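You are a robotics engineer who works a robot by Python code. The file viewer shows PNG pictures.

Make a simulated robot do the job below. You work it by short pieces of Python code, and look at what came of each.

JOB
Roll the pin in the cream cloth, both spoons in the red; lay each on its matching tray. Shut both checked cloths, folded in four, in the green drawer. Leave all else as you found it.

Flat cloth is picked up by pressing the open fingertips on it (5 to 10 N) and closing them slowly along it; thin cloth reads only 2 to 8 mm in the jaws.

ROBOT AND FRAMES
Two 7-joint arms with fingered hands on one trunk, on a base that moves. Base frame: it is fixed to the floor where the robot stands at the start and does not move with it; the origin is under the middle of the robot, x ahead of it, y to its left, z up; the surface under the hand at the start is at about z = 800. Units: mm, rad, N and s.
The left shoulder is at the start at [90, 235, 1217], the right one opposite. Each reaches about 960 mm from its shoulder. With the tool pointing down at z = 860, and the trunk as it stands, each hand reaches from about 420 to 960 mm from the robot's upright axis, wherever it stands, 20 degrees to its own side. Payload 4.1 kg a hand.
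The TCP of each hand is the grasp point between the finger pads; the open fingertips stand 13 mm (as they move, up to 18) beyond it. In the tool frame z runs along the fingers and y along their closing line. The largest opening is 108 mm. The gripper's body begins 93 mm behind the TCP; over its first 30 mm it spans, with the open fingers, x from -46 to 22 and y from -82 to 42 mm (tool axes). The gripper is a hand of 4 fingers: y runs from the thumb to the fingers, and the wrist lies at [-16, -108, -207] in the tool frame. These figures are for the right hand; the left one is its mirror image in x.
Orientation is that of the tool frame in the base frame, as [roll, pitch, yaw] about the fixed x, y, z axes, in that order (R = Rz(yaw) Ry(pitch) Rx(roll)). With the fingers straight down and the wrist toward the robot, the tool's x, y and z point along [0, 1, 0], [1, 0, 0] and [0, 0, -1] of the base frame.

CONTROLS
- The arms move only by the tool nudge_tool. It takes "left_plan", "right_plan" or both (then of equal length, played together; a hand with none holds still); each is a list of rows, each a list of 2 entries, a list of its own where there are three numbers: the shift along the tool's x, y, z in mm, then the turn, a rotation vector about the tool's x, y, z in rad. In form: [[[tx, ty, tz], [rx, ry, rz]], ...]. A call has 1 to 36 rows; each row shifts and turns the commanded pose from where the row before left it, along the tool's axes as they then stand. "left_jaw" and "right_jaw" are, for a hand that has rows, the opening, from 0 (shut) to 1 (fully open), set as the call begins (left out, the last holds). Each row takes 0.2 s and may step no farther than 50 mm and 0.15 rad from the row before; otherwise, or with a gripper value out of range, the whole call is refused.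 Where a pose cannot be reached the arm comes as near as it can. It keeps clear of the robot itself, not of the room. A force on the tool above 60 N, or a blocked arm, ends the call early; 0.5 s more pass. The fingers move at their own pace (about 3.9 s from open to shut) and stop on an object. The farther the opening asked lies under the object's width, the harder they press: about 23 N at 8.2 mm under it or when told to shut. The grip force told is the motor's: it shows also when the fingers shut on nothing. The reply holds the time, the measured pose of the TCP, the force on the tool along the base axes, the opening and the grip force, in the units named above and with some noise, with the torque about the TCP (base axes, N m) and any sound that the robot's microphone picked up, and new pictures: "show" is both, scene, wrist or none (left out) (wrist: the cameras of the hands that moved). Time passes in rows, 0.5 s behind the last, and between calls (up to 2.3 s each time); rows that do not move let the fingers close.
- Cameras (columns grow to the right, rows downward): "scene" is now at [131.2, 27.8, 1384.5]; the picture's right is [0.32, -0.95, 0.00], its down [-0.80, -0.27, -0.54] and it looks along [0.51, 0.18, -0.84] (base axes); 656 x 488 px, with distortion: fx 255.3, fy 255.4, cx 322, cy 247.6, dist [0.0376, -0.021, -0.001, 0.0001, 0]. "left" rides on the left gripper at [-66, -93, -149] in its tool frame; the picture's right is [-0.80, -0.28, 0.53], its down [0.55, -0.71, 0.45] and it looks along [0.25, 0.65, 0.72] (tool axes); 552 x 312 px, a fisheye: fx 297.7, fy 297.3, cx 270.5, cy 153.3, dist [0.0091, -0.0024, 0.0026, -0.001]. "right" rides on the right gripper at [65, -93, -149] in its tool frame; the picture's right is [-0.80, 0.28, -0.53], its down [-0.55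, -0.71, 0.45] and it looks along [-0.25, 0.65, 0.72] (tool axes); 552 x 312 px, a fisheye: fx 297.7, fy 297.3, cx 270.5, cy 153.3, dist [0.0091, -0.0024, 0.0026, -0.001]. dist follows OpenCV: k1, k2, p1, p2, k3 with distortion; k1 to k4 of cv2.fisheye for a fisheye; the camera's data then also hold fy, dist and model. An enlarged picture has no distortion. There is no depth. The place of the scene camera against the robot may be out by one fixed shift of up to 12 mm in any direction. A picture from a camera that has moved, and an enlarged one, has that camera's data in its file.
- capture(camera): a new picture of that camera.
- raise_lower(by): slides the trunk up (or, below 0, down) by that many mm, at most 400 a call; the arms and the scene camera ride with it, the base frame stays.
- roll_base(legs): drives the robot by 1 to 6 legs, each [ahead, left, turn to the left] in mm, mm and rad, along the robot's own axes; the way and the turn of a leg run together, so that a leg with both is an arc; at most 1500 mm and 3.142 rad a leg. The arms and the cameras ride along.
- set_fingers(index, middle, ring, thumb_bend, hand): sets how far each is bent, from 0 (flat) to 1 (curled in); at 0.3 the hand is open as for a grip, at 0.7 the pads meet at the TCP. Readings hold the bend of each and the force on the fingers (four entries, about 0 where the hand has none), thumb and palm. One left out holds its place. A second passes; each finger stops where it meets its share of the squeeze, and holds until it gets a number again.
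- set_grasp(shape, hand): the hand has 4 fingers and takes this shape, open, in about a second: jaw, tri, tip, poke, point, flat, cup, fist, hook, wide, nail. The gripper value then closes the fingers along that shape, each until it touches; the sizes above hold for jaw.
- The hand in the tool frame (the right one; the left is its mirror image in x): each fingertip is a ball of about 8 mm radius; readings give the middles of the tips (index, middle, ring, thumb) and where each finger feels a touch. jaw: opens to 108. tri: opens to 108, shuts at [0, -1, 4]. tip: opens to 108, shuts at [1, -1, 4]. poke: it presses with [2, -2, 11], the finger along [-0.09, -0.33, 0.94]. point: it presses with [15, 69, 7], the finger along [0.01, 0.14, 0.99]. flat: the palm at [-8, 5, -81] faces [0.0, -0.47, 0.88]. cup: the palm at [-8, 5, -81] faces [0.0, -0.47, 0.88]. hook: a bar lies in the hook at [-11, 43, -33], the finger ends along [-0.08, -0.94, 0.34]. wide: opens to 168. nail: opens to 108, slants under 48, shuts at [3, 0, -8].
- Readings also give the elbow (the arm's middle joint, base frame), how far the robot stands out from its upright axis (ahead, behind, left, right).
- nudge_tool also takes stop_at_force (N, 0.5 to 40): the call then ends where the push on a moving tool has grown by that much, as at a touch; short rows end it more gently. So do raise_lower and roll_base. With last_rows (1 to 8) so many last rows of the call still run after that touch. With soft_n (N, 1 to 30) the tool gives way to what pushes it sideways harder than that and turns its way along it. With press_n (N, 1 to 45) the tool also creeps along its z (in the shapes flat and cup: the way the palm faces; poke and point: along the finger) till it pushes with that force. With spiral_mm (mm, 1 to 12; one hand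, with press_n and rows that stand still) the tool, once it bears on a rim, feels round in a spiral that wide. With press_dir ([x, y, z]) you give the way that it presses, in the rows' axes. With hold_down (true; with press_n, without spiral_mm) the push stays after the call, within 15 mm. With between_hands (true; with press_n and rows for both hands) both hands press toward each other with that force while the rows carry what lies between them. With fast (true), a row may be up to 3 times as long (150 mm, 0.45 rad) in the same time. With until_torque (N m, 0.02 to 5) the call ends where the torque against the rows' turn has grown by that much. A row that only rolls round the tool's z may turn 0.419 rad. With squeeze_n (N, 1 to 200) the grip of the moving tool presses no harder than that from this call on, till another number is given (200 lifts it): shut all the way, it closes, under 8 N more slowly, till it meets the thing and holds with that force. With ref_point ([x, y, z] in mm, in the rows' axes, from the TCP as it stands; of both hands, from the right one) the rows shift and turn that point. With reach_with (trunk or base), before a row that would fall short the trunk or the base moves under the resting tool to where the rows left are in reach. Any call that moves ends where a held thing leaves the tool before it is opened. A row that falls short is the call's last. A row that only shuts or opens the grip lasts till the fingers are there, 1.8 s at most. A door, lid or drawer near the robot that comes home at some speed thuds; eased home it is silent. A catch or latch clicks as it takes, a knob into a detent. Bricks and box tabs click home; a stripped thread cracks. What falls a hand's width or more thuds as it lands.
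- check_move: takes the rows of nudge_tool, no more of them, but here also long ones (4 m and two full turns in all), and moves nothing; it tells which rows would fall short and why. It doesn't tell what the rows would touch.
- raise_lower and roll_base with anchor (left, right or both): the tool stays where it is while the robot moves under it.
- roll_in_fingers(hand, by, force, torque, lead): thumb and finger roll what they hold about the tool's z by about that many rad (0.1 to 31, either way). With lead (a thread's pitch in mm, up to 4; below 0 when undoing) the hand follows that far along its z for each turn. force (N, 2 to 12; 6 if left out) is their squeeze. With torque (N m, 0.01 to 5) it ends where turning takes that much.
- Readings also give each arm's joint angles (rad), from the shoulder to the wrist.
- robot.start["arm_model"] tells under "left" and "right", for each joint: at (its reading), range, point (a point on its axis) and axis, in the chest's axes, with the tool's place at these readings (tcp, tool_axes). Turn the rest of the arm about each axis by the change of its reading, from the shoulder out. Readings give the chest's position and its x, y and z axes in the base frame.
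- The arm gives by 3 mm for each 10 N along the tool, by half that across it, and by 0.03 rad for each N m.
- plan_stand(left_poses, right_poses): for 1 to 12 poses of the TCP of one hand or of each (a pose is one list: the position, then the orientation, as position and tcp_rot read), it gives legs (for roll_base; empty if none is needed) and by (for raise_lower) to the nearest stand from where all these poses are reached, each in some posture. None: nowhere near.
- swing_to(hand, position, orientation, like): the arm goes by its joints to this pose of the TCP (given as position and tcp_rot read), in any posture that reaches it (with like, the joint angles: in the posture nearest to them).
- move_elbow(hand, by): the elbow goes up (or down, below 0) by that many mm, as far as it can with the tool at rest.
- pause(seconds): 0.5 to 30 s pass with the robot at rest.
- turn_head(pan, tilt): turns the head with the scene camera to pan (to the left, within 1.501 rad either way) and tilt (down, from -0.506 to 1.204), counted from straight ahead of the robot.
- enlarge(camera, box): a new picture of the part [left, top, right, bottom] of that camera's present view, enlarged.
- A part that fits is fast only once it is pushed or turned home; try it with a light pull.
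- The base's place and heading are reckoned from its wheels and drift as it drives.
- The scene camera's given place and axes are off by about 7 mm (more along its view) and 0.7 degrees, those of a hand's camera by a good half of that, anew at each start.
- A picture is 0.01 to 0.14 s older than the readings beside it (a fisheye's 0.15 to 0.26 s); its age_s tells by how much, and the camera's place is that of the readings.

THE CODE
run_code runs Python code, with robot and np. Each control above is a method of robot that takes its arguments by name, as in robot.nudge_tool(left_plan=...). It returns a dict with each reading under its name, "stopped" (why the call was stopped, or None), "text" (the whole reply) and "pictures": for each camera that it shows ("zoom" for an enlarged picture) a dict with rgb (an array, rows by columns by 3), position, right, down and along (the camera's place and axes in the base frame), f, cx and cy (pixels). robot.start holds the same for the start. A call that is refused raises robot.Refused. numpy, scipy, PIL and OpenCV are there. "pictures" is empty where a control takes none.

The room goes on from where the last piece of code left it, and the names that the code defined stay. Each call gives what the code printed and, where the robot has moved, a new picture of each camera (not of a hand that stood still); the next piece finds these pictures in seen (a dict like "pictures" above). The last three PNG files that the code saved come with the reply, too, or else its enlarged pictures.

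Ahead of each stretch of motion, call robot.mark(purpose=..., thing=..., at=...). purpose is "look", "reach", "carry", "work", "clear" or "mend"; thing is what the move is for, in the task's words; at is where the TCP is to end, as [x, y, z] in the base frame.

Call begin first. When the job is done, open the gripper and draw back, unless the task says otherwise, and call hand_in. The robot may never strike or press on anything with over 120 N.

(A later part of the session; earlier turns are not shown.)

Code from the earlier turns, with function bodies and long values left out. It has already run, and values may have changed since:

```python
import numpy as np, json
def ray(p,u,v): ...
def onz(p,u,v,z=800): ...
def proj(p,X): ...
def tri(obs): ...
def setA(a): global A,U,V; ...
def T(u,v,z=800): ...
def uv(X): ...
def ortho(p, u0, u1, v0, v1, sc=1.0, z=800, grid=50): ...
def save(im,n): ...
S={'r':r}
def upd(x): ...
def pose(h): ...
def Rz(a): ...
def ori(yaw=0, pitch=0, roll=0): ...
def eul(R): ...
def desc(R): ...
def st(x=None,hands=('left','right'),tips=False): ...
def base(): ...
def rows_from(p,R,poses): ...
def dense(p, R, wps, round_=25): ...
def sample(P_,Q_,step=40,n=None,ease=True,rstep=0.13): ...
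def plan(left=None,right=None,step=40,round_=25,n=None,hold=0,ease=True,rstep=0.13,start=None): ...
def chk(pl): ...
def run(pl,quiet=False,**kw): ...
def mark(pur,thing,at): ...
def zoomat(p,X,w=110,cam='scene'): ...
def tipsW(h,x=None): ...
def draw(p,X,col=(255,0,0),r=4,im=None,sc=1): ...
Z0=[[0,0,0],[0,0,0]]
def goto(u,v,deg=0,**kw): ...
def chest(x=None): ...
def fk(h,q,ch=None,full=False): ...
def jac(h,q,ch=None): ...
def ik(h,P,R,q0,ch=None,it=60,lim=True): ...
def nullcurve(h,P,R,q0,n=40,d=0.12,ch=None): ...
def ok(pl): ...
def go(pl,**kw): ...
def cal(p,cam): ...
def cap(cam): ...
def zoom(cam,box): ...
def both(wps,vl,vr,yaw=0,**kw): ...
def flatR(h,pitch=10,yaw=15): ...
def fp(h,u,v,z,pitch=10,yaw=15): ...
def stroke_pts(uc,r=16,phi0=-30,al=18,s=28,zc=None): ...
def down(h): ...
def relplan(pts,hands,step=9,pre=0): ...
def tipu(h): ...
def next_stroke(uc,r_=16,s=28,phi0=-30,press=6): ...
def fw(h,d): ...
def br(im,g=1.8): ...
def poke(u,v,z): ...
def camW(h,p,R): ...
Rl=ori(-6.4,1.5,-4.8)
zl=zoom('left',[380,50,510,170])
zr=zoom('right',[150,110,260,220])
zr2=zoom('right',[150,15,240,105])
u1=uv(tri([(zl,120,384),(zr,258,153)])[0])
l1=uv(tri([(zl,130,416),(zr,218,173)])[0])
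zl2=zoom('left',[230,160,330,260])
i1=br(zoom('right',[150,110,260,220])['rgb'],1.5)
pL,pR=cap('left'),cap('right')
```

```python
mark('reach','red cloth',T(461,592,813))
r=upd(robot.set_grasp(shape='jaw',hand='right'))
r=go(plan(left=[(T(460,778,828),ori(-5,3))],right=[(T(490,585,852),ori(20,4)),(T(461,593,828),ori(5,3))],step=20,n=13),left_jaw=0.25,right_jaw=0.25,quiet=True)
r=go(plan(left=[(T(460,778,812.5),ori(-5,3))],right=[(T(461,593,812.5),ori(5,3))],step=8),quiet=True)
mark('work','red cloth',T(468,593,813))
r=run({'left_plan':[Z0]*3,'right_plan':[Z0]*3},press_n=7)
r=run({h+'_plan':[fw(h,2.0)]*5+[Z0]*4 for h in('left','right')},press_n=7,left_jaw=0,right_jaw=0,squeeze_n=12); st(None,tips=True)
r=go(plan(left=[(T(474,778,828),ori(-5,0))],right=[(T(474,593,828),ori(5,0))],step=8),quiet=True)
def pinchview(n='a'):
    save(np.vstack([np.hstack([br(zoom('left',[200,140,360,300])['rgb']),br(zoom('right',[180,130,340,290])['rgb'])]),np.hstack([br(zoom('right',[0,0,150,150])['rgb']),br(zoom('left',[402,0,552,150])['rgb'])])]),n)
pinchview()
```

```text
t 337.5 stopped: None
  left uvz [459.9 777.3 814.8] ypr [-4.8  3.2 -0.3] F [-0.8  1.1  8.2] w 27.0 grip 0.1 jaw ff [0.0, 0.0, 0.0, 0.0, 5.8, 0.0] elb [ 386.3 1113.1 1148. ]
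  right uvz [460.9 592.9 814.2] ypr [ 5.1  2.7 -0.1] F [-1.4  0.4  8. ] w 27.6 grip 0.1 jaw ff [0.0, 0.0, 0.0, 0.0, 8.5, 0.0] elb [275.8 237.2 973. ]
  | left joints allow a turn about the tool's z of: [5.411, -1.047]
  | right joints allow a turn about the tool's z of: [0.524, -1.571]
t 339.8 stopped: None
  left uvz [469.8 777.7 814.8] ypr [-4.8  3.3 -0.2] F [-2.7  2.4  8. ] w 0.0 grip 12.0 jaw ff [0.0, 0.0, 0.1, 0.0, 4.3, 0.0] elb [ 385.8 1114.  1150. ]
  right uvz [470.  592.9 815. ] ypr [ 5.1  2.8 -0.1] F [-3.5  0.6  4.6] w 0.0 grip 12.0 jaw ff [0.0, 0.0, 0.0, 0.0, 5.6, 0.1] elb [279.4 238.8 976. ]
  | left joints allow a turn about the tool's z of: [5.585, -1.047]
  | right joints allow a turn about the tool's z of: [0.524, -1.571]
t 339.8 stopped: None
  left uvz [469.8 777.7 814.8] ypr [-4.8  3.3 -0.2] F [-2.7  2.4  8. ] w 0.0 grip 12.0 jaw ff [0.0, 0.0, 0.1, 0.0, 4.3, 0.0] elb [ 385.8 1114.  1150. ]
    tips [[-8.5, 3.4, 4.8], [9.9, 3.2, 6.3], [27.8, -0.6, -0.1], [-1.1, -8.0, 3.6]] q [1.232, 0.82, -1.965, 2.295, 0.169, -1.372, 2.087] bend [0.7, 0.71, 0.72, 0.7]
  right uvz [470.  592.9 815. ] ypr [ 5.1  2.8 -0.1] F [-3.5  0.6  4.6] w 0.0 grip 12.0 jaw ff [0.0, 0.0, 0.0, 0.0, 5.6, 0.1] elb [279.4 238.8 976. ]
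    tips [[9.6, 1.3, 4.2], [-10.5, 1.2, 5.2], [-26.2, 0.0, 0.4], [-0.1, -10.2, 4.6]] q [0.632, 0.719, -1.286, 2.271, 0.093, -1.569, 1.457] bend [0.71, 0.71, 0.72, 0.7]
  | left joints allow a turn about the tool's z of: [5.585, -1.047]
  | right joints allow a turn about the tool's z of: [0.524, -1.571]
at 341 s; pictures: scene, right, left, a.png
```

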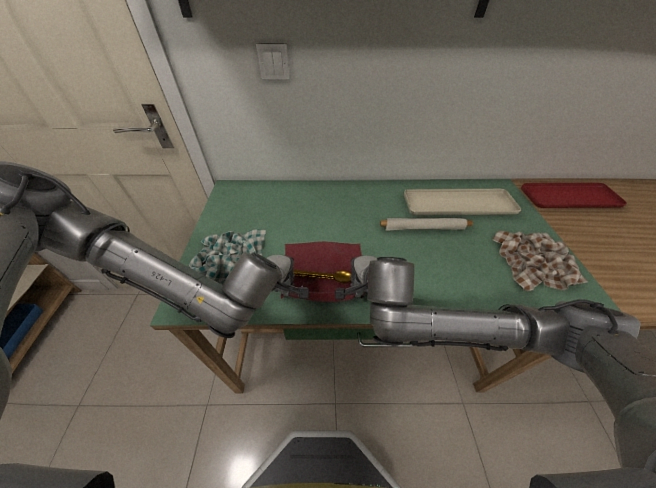

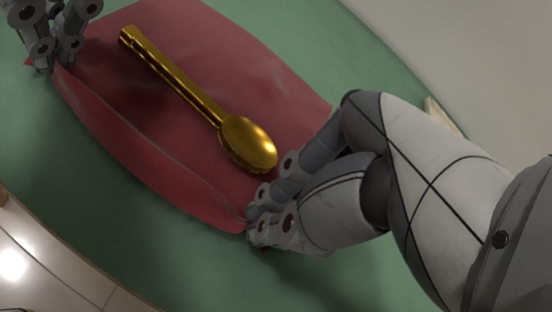

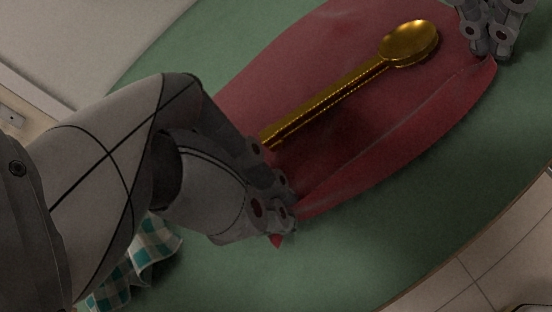

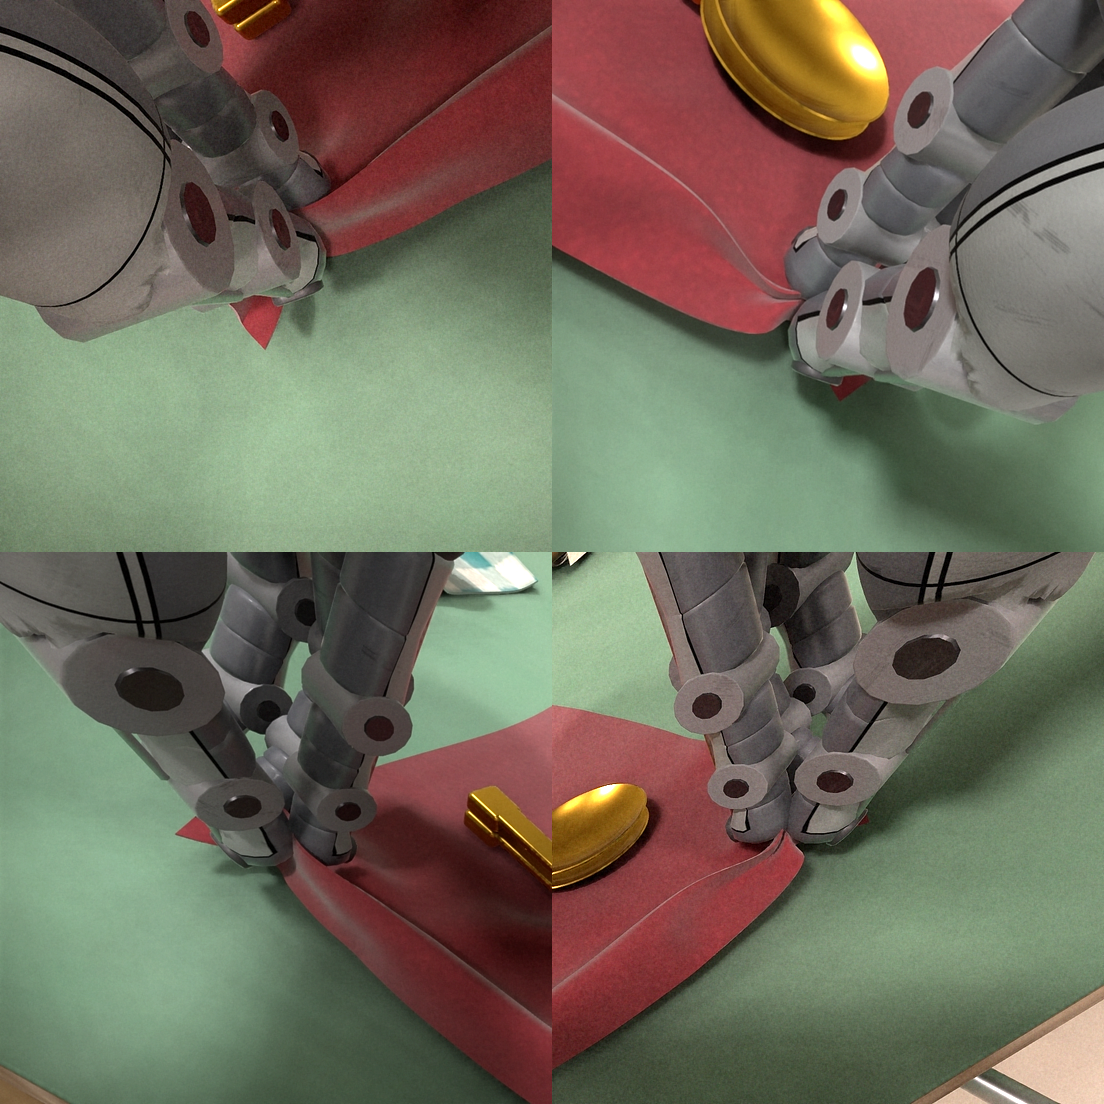

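```python
mark('work','both spoons in the red cloth',T(556,778,822))
arc=[(484,837,-4),(504,849,-10),(529,848,-18),(547,836,-25),(555,823,-30)]
r=go(plan(left=[(T(u+2*(u>540),778,z),ori(-5,p)) for u,z,p in arc],right=[(T(u,593,z),ori(5,p)) for u,z,p in arc],step=9,round_=10))
zs=zoom('scene',[260,215,390,312])
save(np.hstack([br(zoom('left',[230,0,552,312])['rgb'],1.4),br(zoom('right',[0,0,322,312])['rgb'],1.4)]),'a'); save(br(zs['rgb'],1.4),'b')
```

```text
t 344.4 stopped: None
  left uvz [556.7 778.2 822.7] ypr [ -4.9 -30.1   0.2] F [-2.6 -0.2  2.3] w 0.0 grip 11.9 jaw ff [0.0, 0.1, 0.1, 0.1, 0.0, 0.0] elb [ 424.3 1052.5 1236. ]
  right uvz [554.3 592.9 822.8] ypr [  4.9 -30.2   0. ] F [-1.6  2.8  1. ] w 0.0 grip 11.9 jaw ff [0.0, 0.1, 0.1, 0.1, 0.0, 0.0] elb [ 367.8  295.3 1034. ]
  | left joints allow a turn about the tool's z of: [2.269, -0.698]
  | right joints allow a turn about the tool's z of: [0.524, -2.269]
at 344 s; pictures: scene, right, left, a.png, b.png
```

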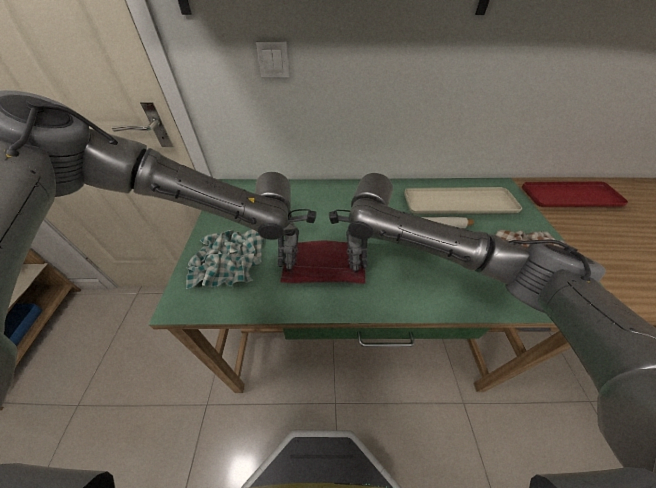

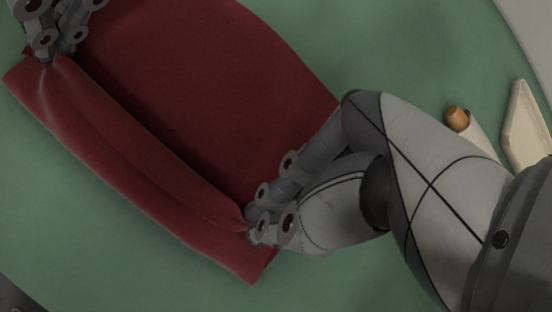

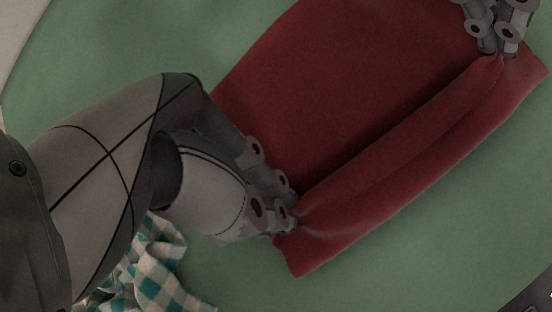

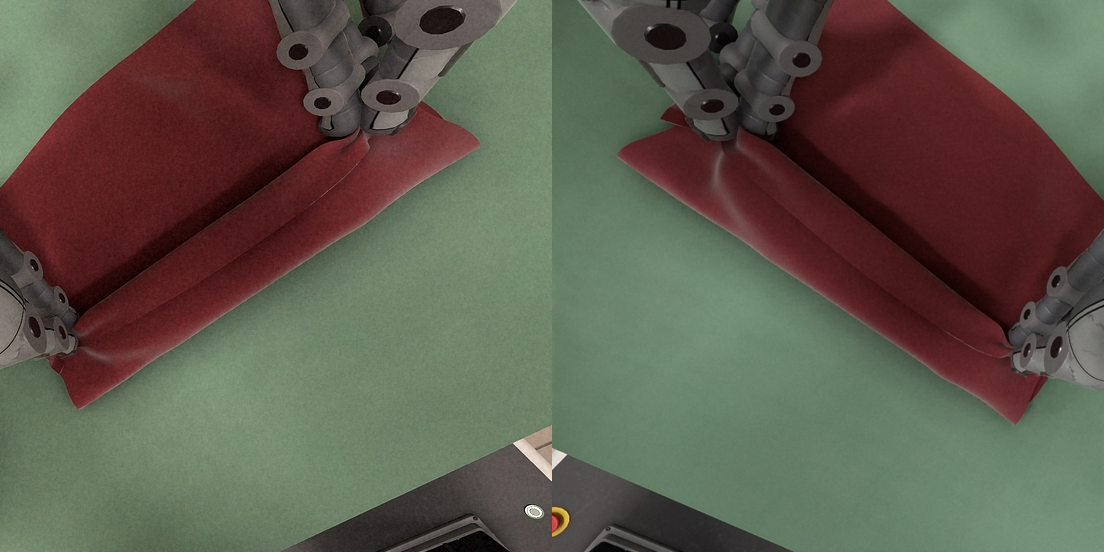

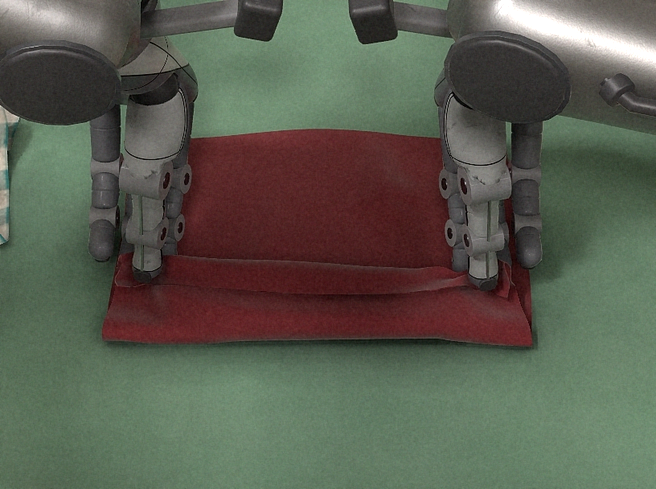

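```python
print([uv(onz(zs,*c,806)) for c in [(104,340),(300,342),(420,342),(531,346)]],uv(onz(zs,300,263,820)))
r=go(plan(left=[(T(561,778,817),ori(-5,-30))],right=[(T(559,593,817),ori(5,-30))],step=5),quiet=True)
mark('clear','red cloth',T(636,778,835))
r=go(plan(left=[(T(570,778,819),ori(-5,-30))],right=[(T(568,593,819),ori(5,-30))],n=3,hold=1),left_jaw=0.13,right_jaw=0.13,squeeze_n=200,quiet=True)
mark('reach','red cloth',T(634,593,813))
r=go(both([(584,838,-24),(615,846,-8),(636,835,3)],776,594,yaw=5,step=14,round_=12),left_jaw=0.27,right_jaw=0.27)
pL,pR=cap('left'),cap('right'); zs=zoom('scene',[260,215,390,312]); save(br(zs['rgb'],1.4),'a')
save(br(np.hstack([ortho(pL,470,700,540,830,1.9,z=802),ortho(pR,470,700,540,830,1.9,z=802)]),1.4),'b')
```

```text
[array([508., 798., 806.]), array([507.2, 691.8, 806. ]), array([507.4, 626.9, 806. ]), array([505.1, 567.1, 806. ])] [549.9 692.2 820. ]
t 349.4 stopped: None
  left uvz [635.5 775.6 834. ] ypr [-5.   2.8  0. ] F [-0.2  0.9  0.4] w 27.7 grip 0.1 jaw ff [0.0, 0.0, 0.0, 0.0, 0.1, 0.1] elb [ 406.6 1088.3 1188. ]
  right uvz [636.3 594.4 835.4] ypr [ 5.4  3.1 -0.1] F [-0.1  0.9 -0.8] w 27.9 grip 0.0 jaw ff [0.1, 0.1, 0.0, 0.0, 0.1, 0.1] elb [ 340.4  276.  1013. ]
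  | left joints allow a turn about the tool's z of: [6.283, -1.047]
  | right joints allow a turn about the tool's z of: [0.698, -4.014]
at 349 s; pictures: scene, right, left, a.png, b.png
```

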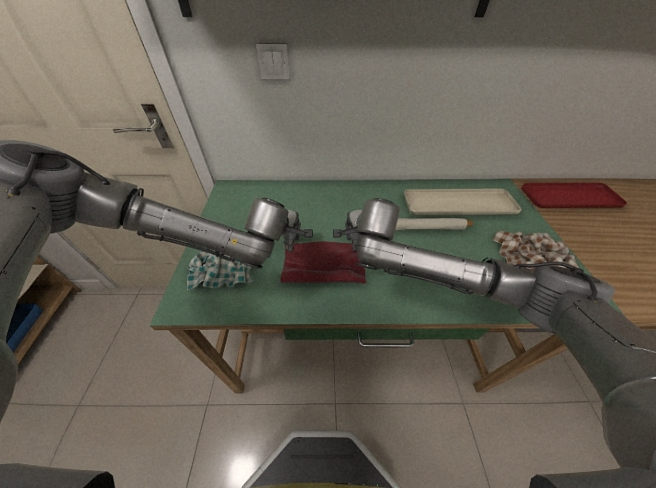

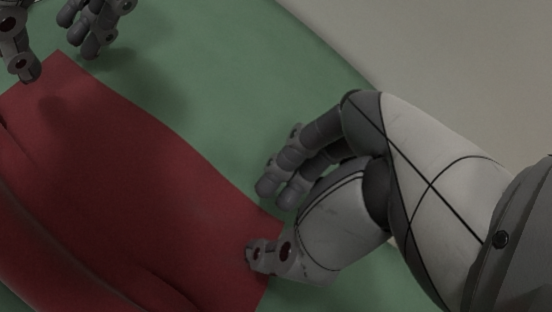

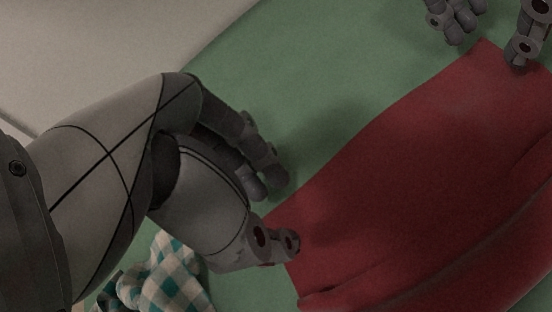

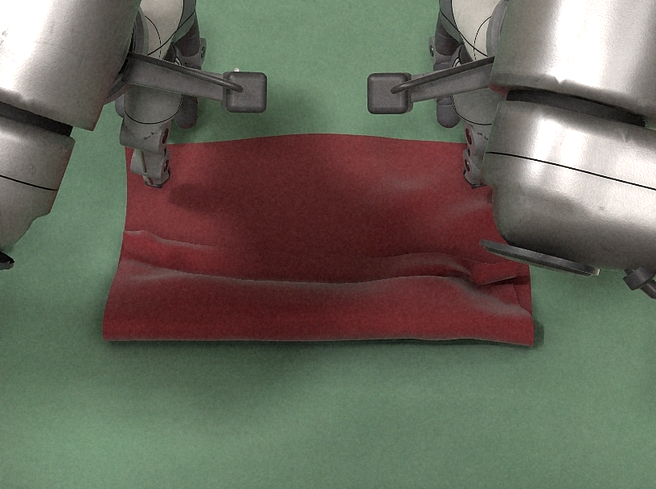

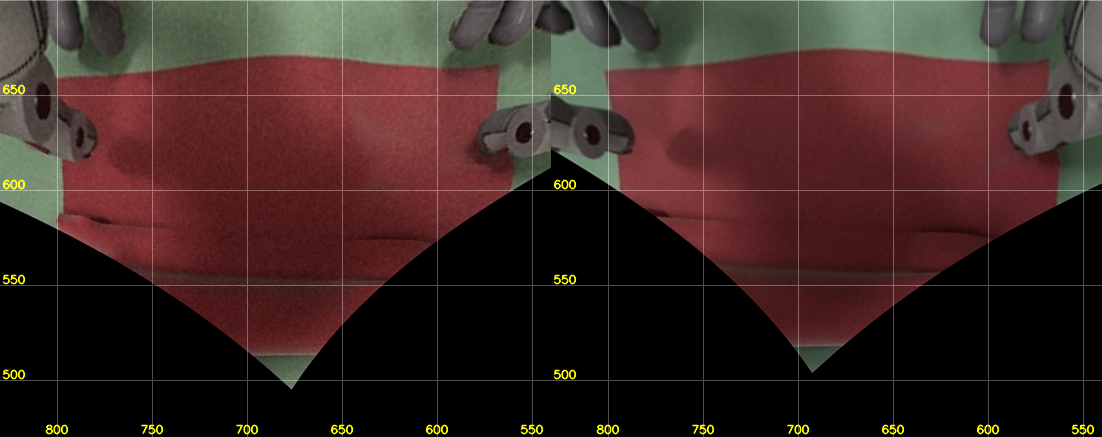

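```python
p=cap('scene')
save(p['rgb'],'a.png')
```

```text
at 349 s; pictures: a.png.png
```

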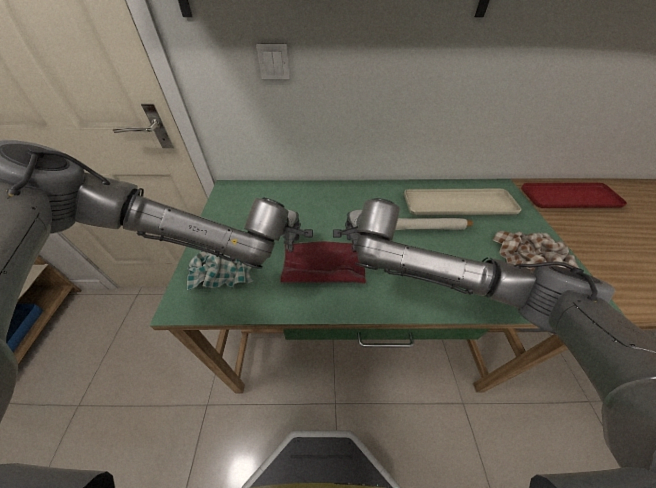

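```python
z=zoomat(p,T(590,683,805),w=120)
save(br(z['rgb'],2.0),'a')
save(br(ortho(z,470,720,540,830,sc=2.6,grid=20),2.0),'b')
l=cap('left'); r=cap('right')
save(np.vstack([br(l['rgb']),br(r['rgb'])]),'c')
st(tips=True)
```

```text
t 349.4 stopped: None
  left uvz [635.5 775.6 834. ] ypr [-5.   2.8  0. ] F [-0.2  0.9  0.4] w 27.7 grip 0.1 jaw ff [0.0, 0.0, 0.0, 0.0, 0.1, 0.1] elb [ 406.6 1088.3 1188. ]
    tips [[-8.8, 21.5, 5.1], [10.6, 22.3, 4.0], [27.3, 22.3, -0.3], [1.4, -22.8, 3.0]] q [1.351, 0.784, -1.845, 1.885, 0.454, -1.011, 1.841] bend [0.59, 0.59, 0.59, 0.6]
  right uvz [636.3 594.4 835.4] ypr [ 5.4  3.1 -0.1] F [-0.1  0.9 -0.8] w 27.9 grip 0.0 jaw ff [0.1, 0.1, 0.0, 0.0, 0.1, 0.1] elb [ 340.4  276.  1013. ]
    tips [[8.2, 21.4, 4.9], [-10.1, 22.1, 4.2], [-27.9, 22.7, 0.1], [-1.4, -23.3, 3.2]] q [0.817, 0.646, -1.117, 1.861, 0.344, -1.325, 1.253] bend [0.59, 0.59, 0.59, 0.6]
  | left joints allow a turn about the tool's z of: [6.283, -1.047]
  | right joints allow a turn about the tool's z of: [0.698, -4.014]
at 349 s; pictures: a.png, b.png, c.png
```

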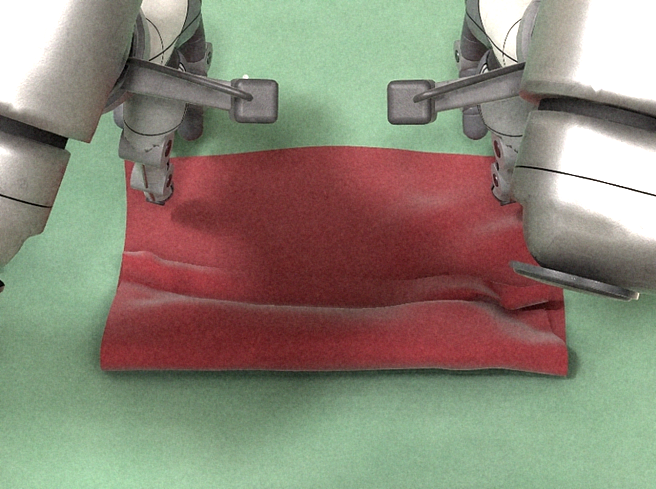

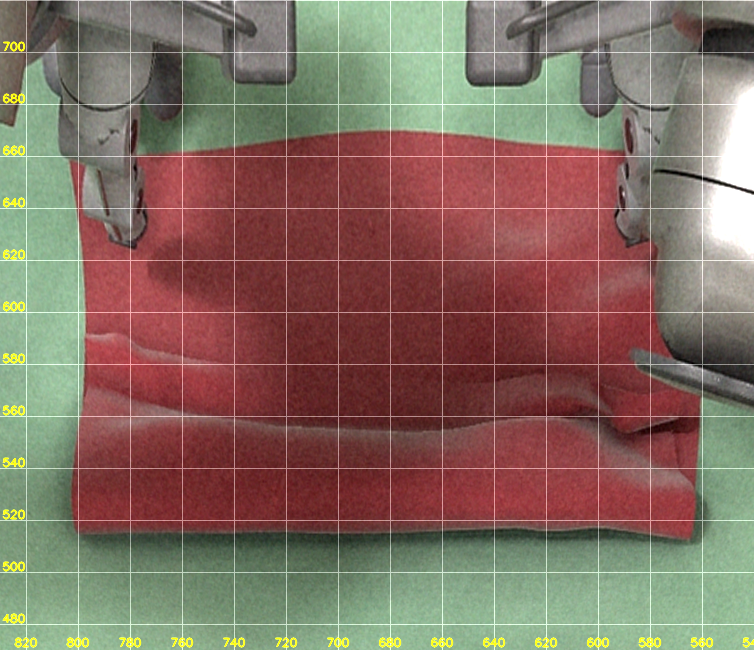

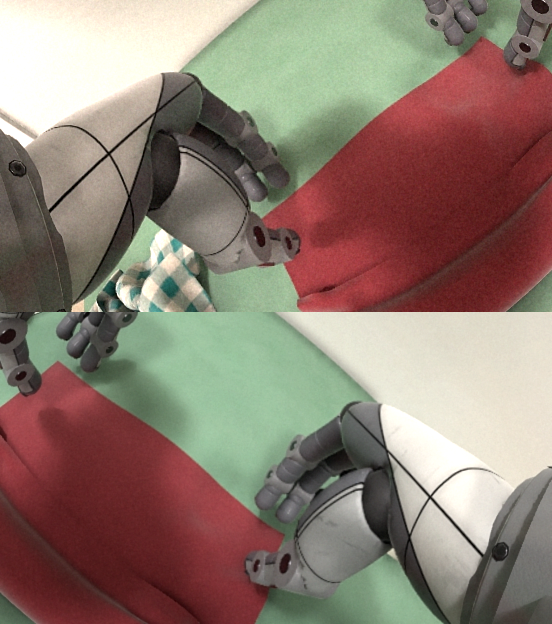

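```python
mark('reach','far edge of the red cloth',T(636,685,812.5))
go(plan(left=[(T(636.5,776,812.5),ori(-5,3))],right=[(T(639,594,812.5),ori(5,3))],step=12))
mark('work','far edge of the red cloth',T(626,685,812.5))
run({'left_plan':[Z0]*4,'right_plan':[Z0]*4},press_n=7.5)
run({'left_plan':[fw('left',-2.4)]*5+[Z0]*4,'right_plan':[fw('right',-2.4)]*5+[Z0]*4},press_n=7.5,left_jaw=0,right_jaw=0,squeeze_n=12)
ul=uv(pose('left')[0]);ur=uv(pose('right')[0])
go(plan(left=[(T(ul[0]-6,776,832),ori(-5,3))],right=[(T(ur[0]-6,594,832),ori(5,3))],step=10))
pinchview('a')
p=cap('scene');z=zoomat(p,T(590,683,805),w=120)
save(br(z['rgb'],2.0),'b')
```

```text
t 350.4 stopped: None
  left uvz [635.7 776.1 814.5] ypr [-5.   2.8  0. ] F [-1.3  0.2  5.4] w 27.8 grip 0.0 jaw ff [0.0, 0.0, 0.0, 0.0, 3.5, 0.0] elb [ 407.3 1084.3 1175. ]
  right uvz [638.8 594.2 814.4] ypr [4.9 3.  0. ] F [-1.1  0.6  5.7] w 28.3 grip 0.1 jaw ff [0.0, 0.0, 0.0, 0.1, 4.1, 0.0] elb [ 335.7  281.5 1003. ]
  | left joints allow a turn about the tool's z of: [6.283, -1.047]
  | right joints allow a turn about the tool's z of: [0.698, -3.84]
t 351.4 stopped: None
  left uvz [636.5 775.9 814.3] ypr [-5.   2.7  0. ] F [-2.2  0.5  8.8] w 28.7 grip 0.1 jaw ff [0.0, 0.0, 0.0, 0.1, 6.4, 0.0] elb [ 407.3 1084.3 1175. ]
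  right uvz [638.8 594.2 814.2] ypr [5.  2.8 0. ] F [-1.2  1.   7.1] w 28.7 grip 0.0 jaw ff [0.0, 0.0, 0.1, 0.0, 5.2, 0.0] elb [ 336.6  281.9 1003. ]
  | left joints allow a turn about the tool's z of: [6.283, -1.047]
  | right joints allow a turn about the tool's z of: [0.698, -3.84]
t 353.7 stopped: None
  left uvz [623.6 776.  813.8] ypr [-5.1  2.7  0. ] F [-3.  -0.4  7. ] w 0.0 grip 12.5 jaw ff [0.0, 0.0, 0.1, 0.0, 0.1, 0.0] elb [ 404.3 1088.4 1172. ]
  right uvz [626.  593.5 814.1] ypr [5.  2.8 0. ] F [-2.5  0.4  6. ] w 0.0 grip 12.2 jaw ff [0.0, 0.1, 0.0, 0.0, 0.0, 0.0] elb [331.1 277.2 999. ]
  | left joints allow a turn about the tool's z of: [6.283, -1.047]
  | right joints allow a turn about the tool's z of: [0.698, -4.014]
t 354.9 stopped: None
  left uvz [618.2 776.4 830.1] ypr [-5.   3.2  0. ] F [-1.4  0.6  0.4] w 0.0 grip 3.0 jaw ff [0.0, 0.0, 0.0, 0.1, 0.0, 0.0] elb [ 402.3 1095.2 1181. ]
  right uvz [621.2 594.6 828.4] ypr [4.9 3.2 0. ] F [-1.   2.  -0.4] w 0.0 grip 6.9 jaw ff [0.1, 0.0, 0.1, 0.1, 0.1, 0.0] elb [ 331.4  274.  1002. ]
  | left joints allow a turn about the tool's z of: [6.283, -1.047]
  | right joints allow a turn about the tool's z of: [0.698, -4.014]
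at 359 s; pictures: scene, right, left, a.png, b.png
```

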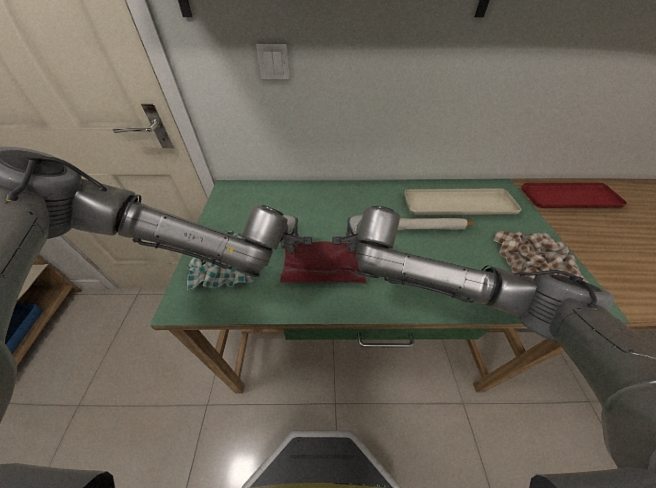

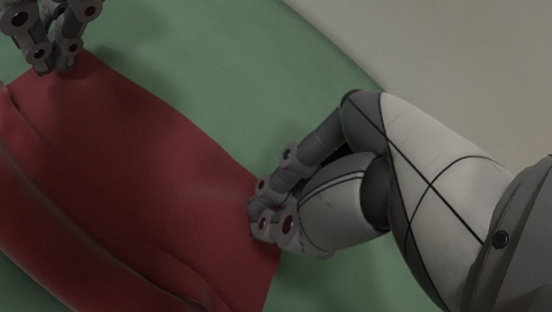

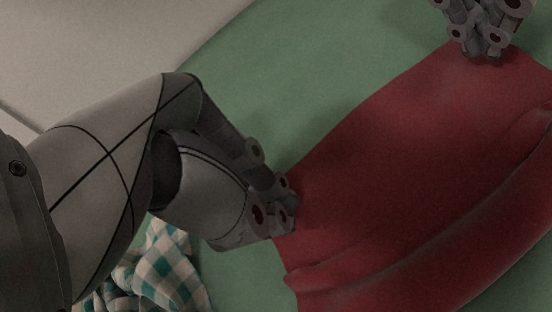

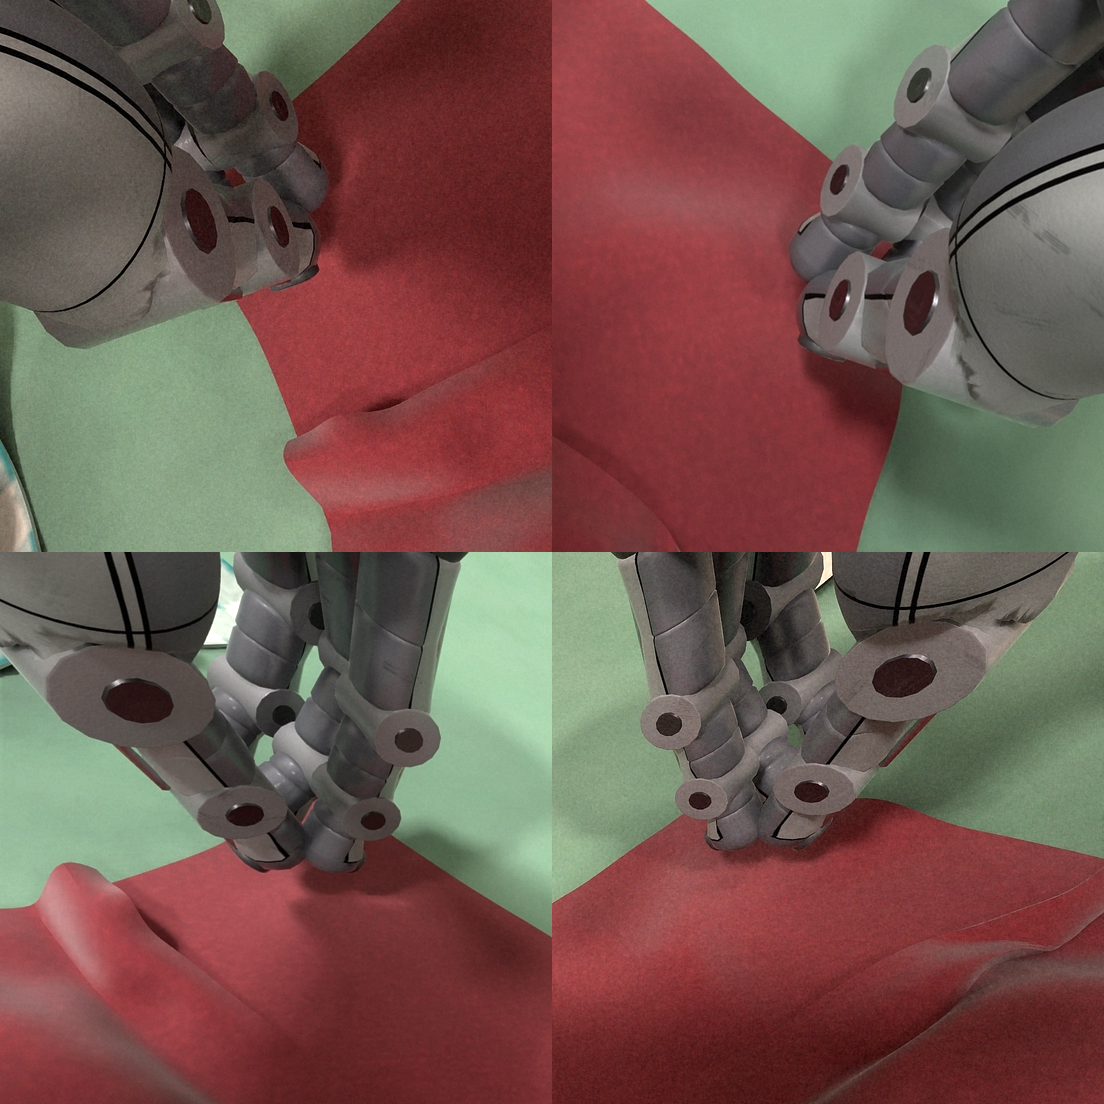

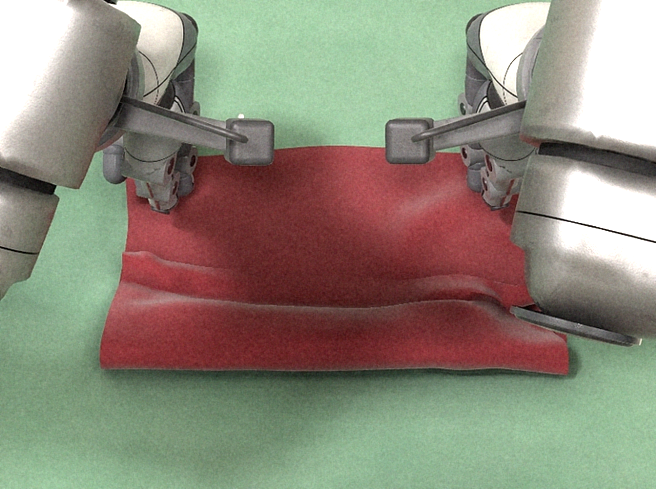

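```python
zl=zoom('left',[180,60,420,300]); zr=zoom('right',[130,60,370,300])
l=cap('left'); r=cap('right')
save(np.vstack([br(ortho(l,560,700,540,830,sc=2.6,grid=20),2.0),br(ortho(r,560,700,540,830,sc=2.6,grid=20),2.0)]),'a')
```

```text
at 362 s; pictures: a.png
```

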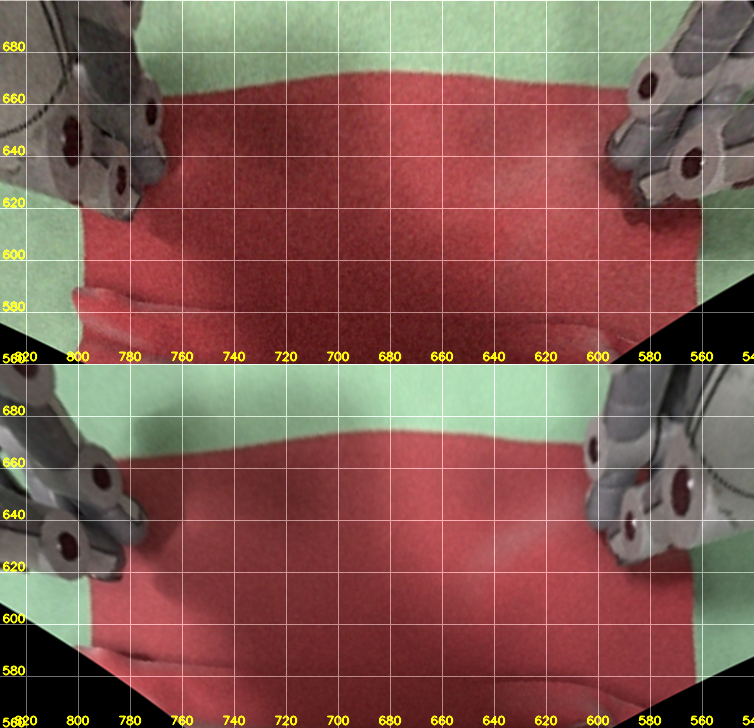

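```python
mark('mend','far edge of the red cloth',T(635,685,812.5))
go(plan(left=[(T(633,776,824),ori(-5,-1)),(T(633.5,776,812.5),ori(-5,-1))],right=[(T(637,594,824),ori(5,-1)),(T(637.5,594,812.5),ori(5,-1))],step=6,round_=8),left_jaw=0.27,right_jaw=0.27,squeeze_n=200)
run({'left_plan':[Z0]*3,'right_plan':[Z0]*3},press_n=8)
st(tips=True)
print(S['r']['text'])
```

```text
t 364.8 stopped: None
  left uvz [634.  775.8 813.6] ypr [-4.7 -0.8  0. ] F [ 1.4 -0.1  2.8] w 30.9 grip 0.1 jaw ff [0.0, 0.0, 0.0, 0.0, 0.0, 0.1] elb [ 410.3 1080.2 1182. ]
  right uvz [637.3 593.6 813.6] ypr [ 5.  -0.8  0. ] F [-0.2  1.9  2.7] w 25.7 grip 0.0 jaw ff [0.0, 0.0, 0.0, 0.1, 0.1, 0.1] elb [ 341.6  285.4 1006. ]
  | left joints allow a turn about the tool's z of: [2.618, -0.873]
  | right joints allow a turn about the tool's z of: [0.698, -2.967]
t 365.7 stopped: None
  left uvz [634.6 775.  813. ] ypr [-4.9 -0.5 -0.1] F [ 1.2 -0.7  7.8] w 31.1 grip 0.0 jaw ff [0.3, 0.0, 0.0, 0.1, 0.0, 0.0] elb [ 409.4 1079.8 1180. ]
  right uvz [637.3 593.7 813.1] ypr [ 4.9 -0.5  0.1] F [0.2 1.4 7.1] w 30.8 grip 0.0 jaw ff [0.0, 0.0, 0.1, 0.0, 0.0, 0.0] elb [ 340.3  285.8 1005. ]
  | left joints allow a turn about the tool's z of: [2.618, -0.873]
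  | right joints allow a turn about the tool's z of: [0.698, -2.967]
t 365.7 stopped: None
  left uvz [634.6 775.  813. ] ypr [-4.9 -0.5 -0.1] F [ 1.2 -0.7  7.8] w 31.1 grip 0.0 jaw ff [0.3, 0.0, 0.0, 0.1, 0.0, 0.0] elb [ 409.4 1079.8 1180. ]
    tips [[-8.2, 21.9, 4.3], [9.1, 21.3, 4.1], [26.3, 22.9, -0.4], [1.4, -22.5, 3.2]] q [1.34, 0.756, -1.854, 1.831, 0.517, -0.969, 1.808] bend [0.6, 0.6, 0.59, 0.58]
  right uvz [637.3 593.7 813.1] ypr [ 4.9 -0.5  0.1] F [0.2 1.4 7.1] w 30.8 grip 0.0 jaw ff [0.0, 0.0, 0.1, 0.0, 0.0, 0.0] elb [ 340.3  285.8 1005. ]
    tips [[9.0, 22.8, 4.1], [-10.8, 21.7, 4.2], [-27.2, 22.8, 0.4], [-1.1, -22.7, 3.2]] q [0.81, 0.616, -1.107, 1.792, 0.396, -1.311, 1.216] bend [0.59, 0.6, 0.59, 0.58]
  | left joints allow a turn about the tool's z of: [2.618, -0.873]
  | right joints allow a turn about the tool's z of: [0.698, -2.967]
time_s: 365.7
left_position: [901.9, 435.8, 813.0]
left_tcp_rot: [-3.133, 0.002, 1.051]
left_wrist_force: [0.8, -1.1, 7.8]
left_mean force: [0.96, -1.08, 5.45]
left_moment: [-0.17, 0.06, -0.07]
left_width: 31.1
left_finger_force: 0.0
left_shape: jaw
left_bend: [0.6, 0.6, 0.59, 0.58]
left_finger forces: [0.3, 0.0, 0.0, 0.1, 0.0, 0.0]
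left_fingertips: [[-8.2, 21.9, 4.3], [9.1, 21.3, 4.1], [26.3, 22.9, -0.4], [1.4, -22.5, 3.2]]
left_touch: [[-11.4, 20.8, 12.7], -, -, -]
left_joint angles: [1.34, 0.756, -1.854, 1.831, 0.517, -0.969, 1.808]
left_elbow: [826.0, 807.0, 1180.0]
right_position: [828.0, 270.2, 813.1]
right_tcp_rot: [-3.133, -0.002, 1.222]
right_wrist_force: [0.8, 1.2, 7.1]
right_mean force: [0.73, 1.44, 6.01]
right_moment: [-0.28, -0.07, -0.36]
right_width: 30.8
right_finger_force: 0.0
right_shape: jaw
right_bend: [0.59, 0.6, 0.59, 0.58]
right_finger forces: [0.0, 0.0, 0.1, 0.0, 0.0, 0.0]
right_fingertips: [[9.0, 22.8, 4.1], [-10.8, 21.7, 4.2], [-27.2, 22.8, 0.4], [-1.1, -22.7, 3.2]]
right_joint angles: [0.81, 0.616, -1.107, 1.792, 0.396, -1.311, 1.216]
right_elbow: [429.0, 116.0, 1005.0]
left joints allow a turn about the tool's z of: [2.618, -0.873]
right joints allow a turn about the tool's z of: [0.698, -2.967]
trunk travel left (down, up): [-714.0, 226.0]
robot x, y, heading: [261.3, 629.4, -0.432]
stands out: [730.0, 290.0, 480.0, 470.0]
chest position: [267.6, 628.4, 1207.4]
chest axes: [[0.9084, -0.418, -0.0032], [0.418, 0.9084, 0.0002], [0.0029, -0.0015, 1.0]]
head pan, tilt: [0.0, 0.85]
at 366 s; pictures: scene, right, left
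```

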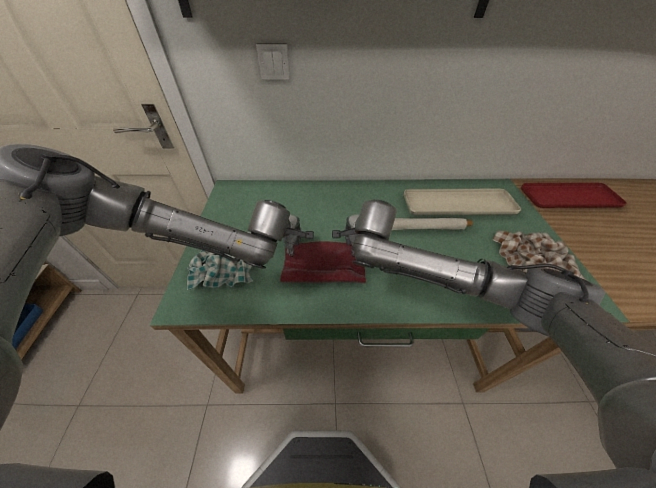

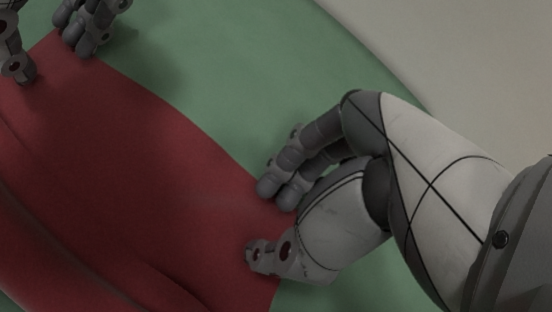

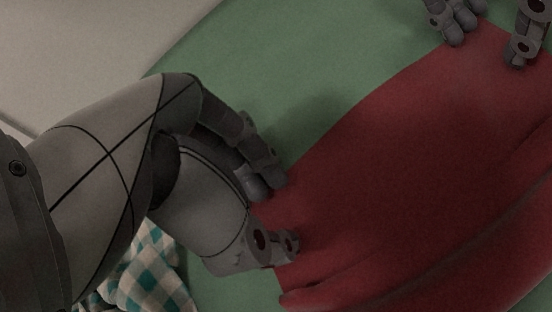

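```python
mark('work','far edge of the red cloth',T(620,685,832))
run({'left_plan':[fw('left',-2.0)]*5+[Z0]*4,'right_plan':[fw('right',-2.0)]*5+[Z0]*4},press_n=8,left_jaw=0,right_jaw=0,squeeze_n=12)
ul=uv(pose('left')[0]);ur=uv(pose('right')[0])
go(plan(left=[(T(ul[0]-6,776,832),ori(-5,0))],right=[(T(ur[0]-6,594,832),ori(5,0))],step=10))
pinchview('a')
p=cap('scene');z=zoomat(p,T(590,683,805),w=120)
save(br(z['rgb'],2.0),'b')
```

```text
t 368.0 stopped: None
  left uvz [624.6 775.  812.8] ypr [-4.9 -0.6  0.1] F [2.8 0.4 7.2] w 0.0 grip 11.5 jaw ff [0.0, 0.1, 0.0, 0.0, 0.1, 0.0] elb [ 407.8 1083.4 1179. ]
  right uvz [629.3 593.8 812.7] ypr [ 4.9 -0.5  0. ] F [3.5 1.1 6.1] w 0.7 grip 11.9 jaw ff [0.3, 0.0, 0.1, 0.0, 0.0, 0.1] elb [ 337.1  283.3 1002. ]
  | left joints allow a turn about the tool's z of: [2.967, -0.873]
  | right joints allow a turn about the tool's z of: [0.698, -3.84]
t 369.8 stopped: None
  left uvz [617.8 776.6 829.5] ypr [-4.8 -0.4  0.1] F [-1.6  1.   2.5] w 0.4 grip 3.4 jaw ff [0.0, 0.1, 0.1, 0.0, 0.1, 0.0] elb [ 405.7 1090.2 1189. ]
  right uvz [621.6 594.  828.1] ypr [ 4.9 -0.3  0. ] F [-1.4  2.7 -1.6] w 1.8 grip 3.1 jaw ff [0.1, 0.0, 0.1, 0.1, 0.0, 0.0] elb [ 336.9  278.8 1006. ]
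  | left joints allow a turn about the tool's z of: [6.283, -1.047]
  | right joints allow a turn about the tool's z of: [0.698, -4.014]
at 370 s; pictures: scene, right, left, a.png, b.png
```

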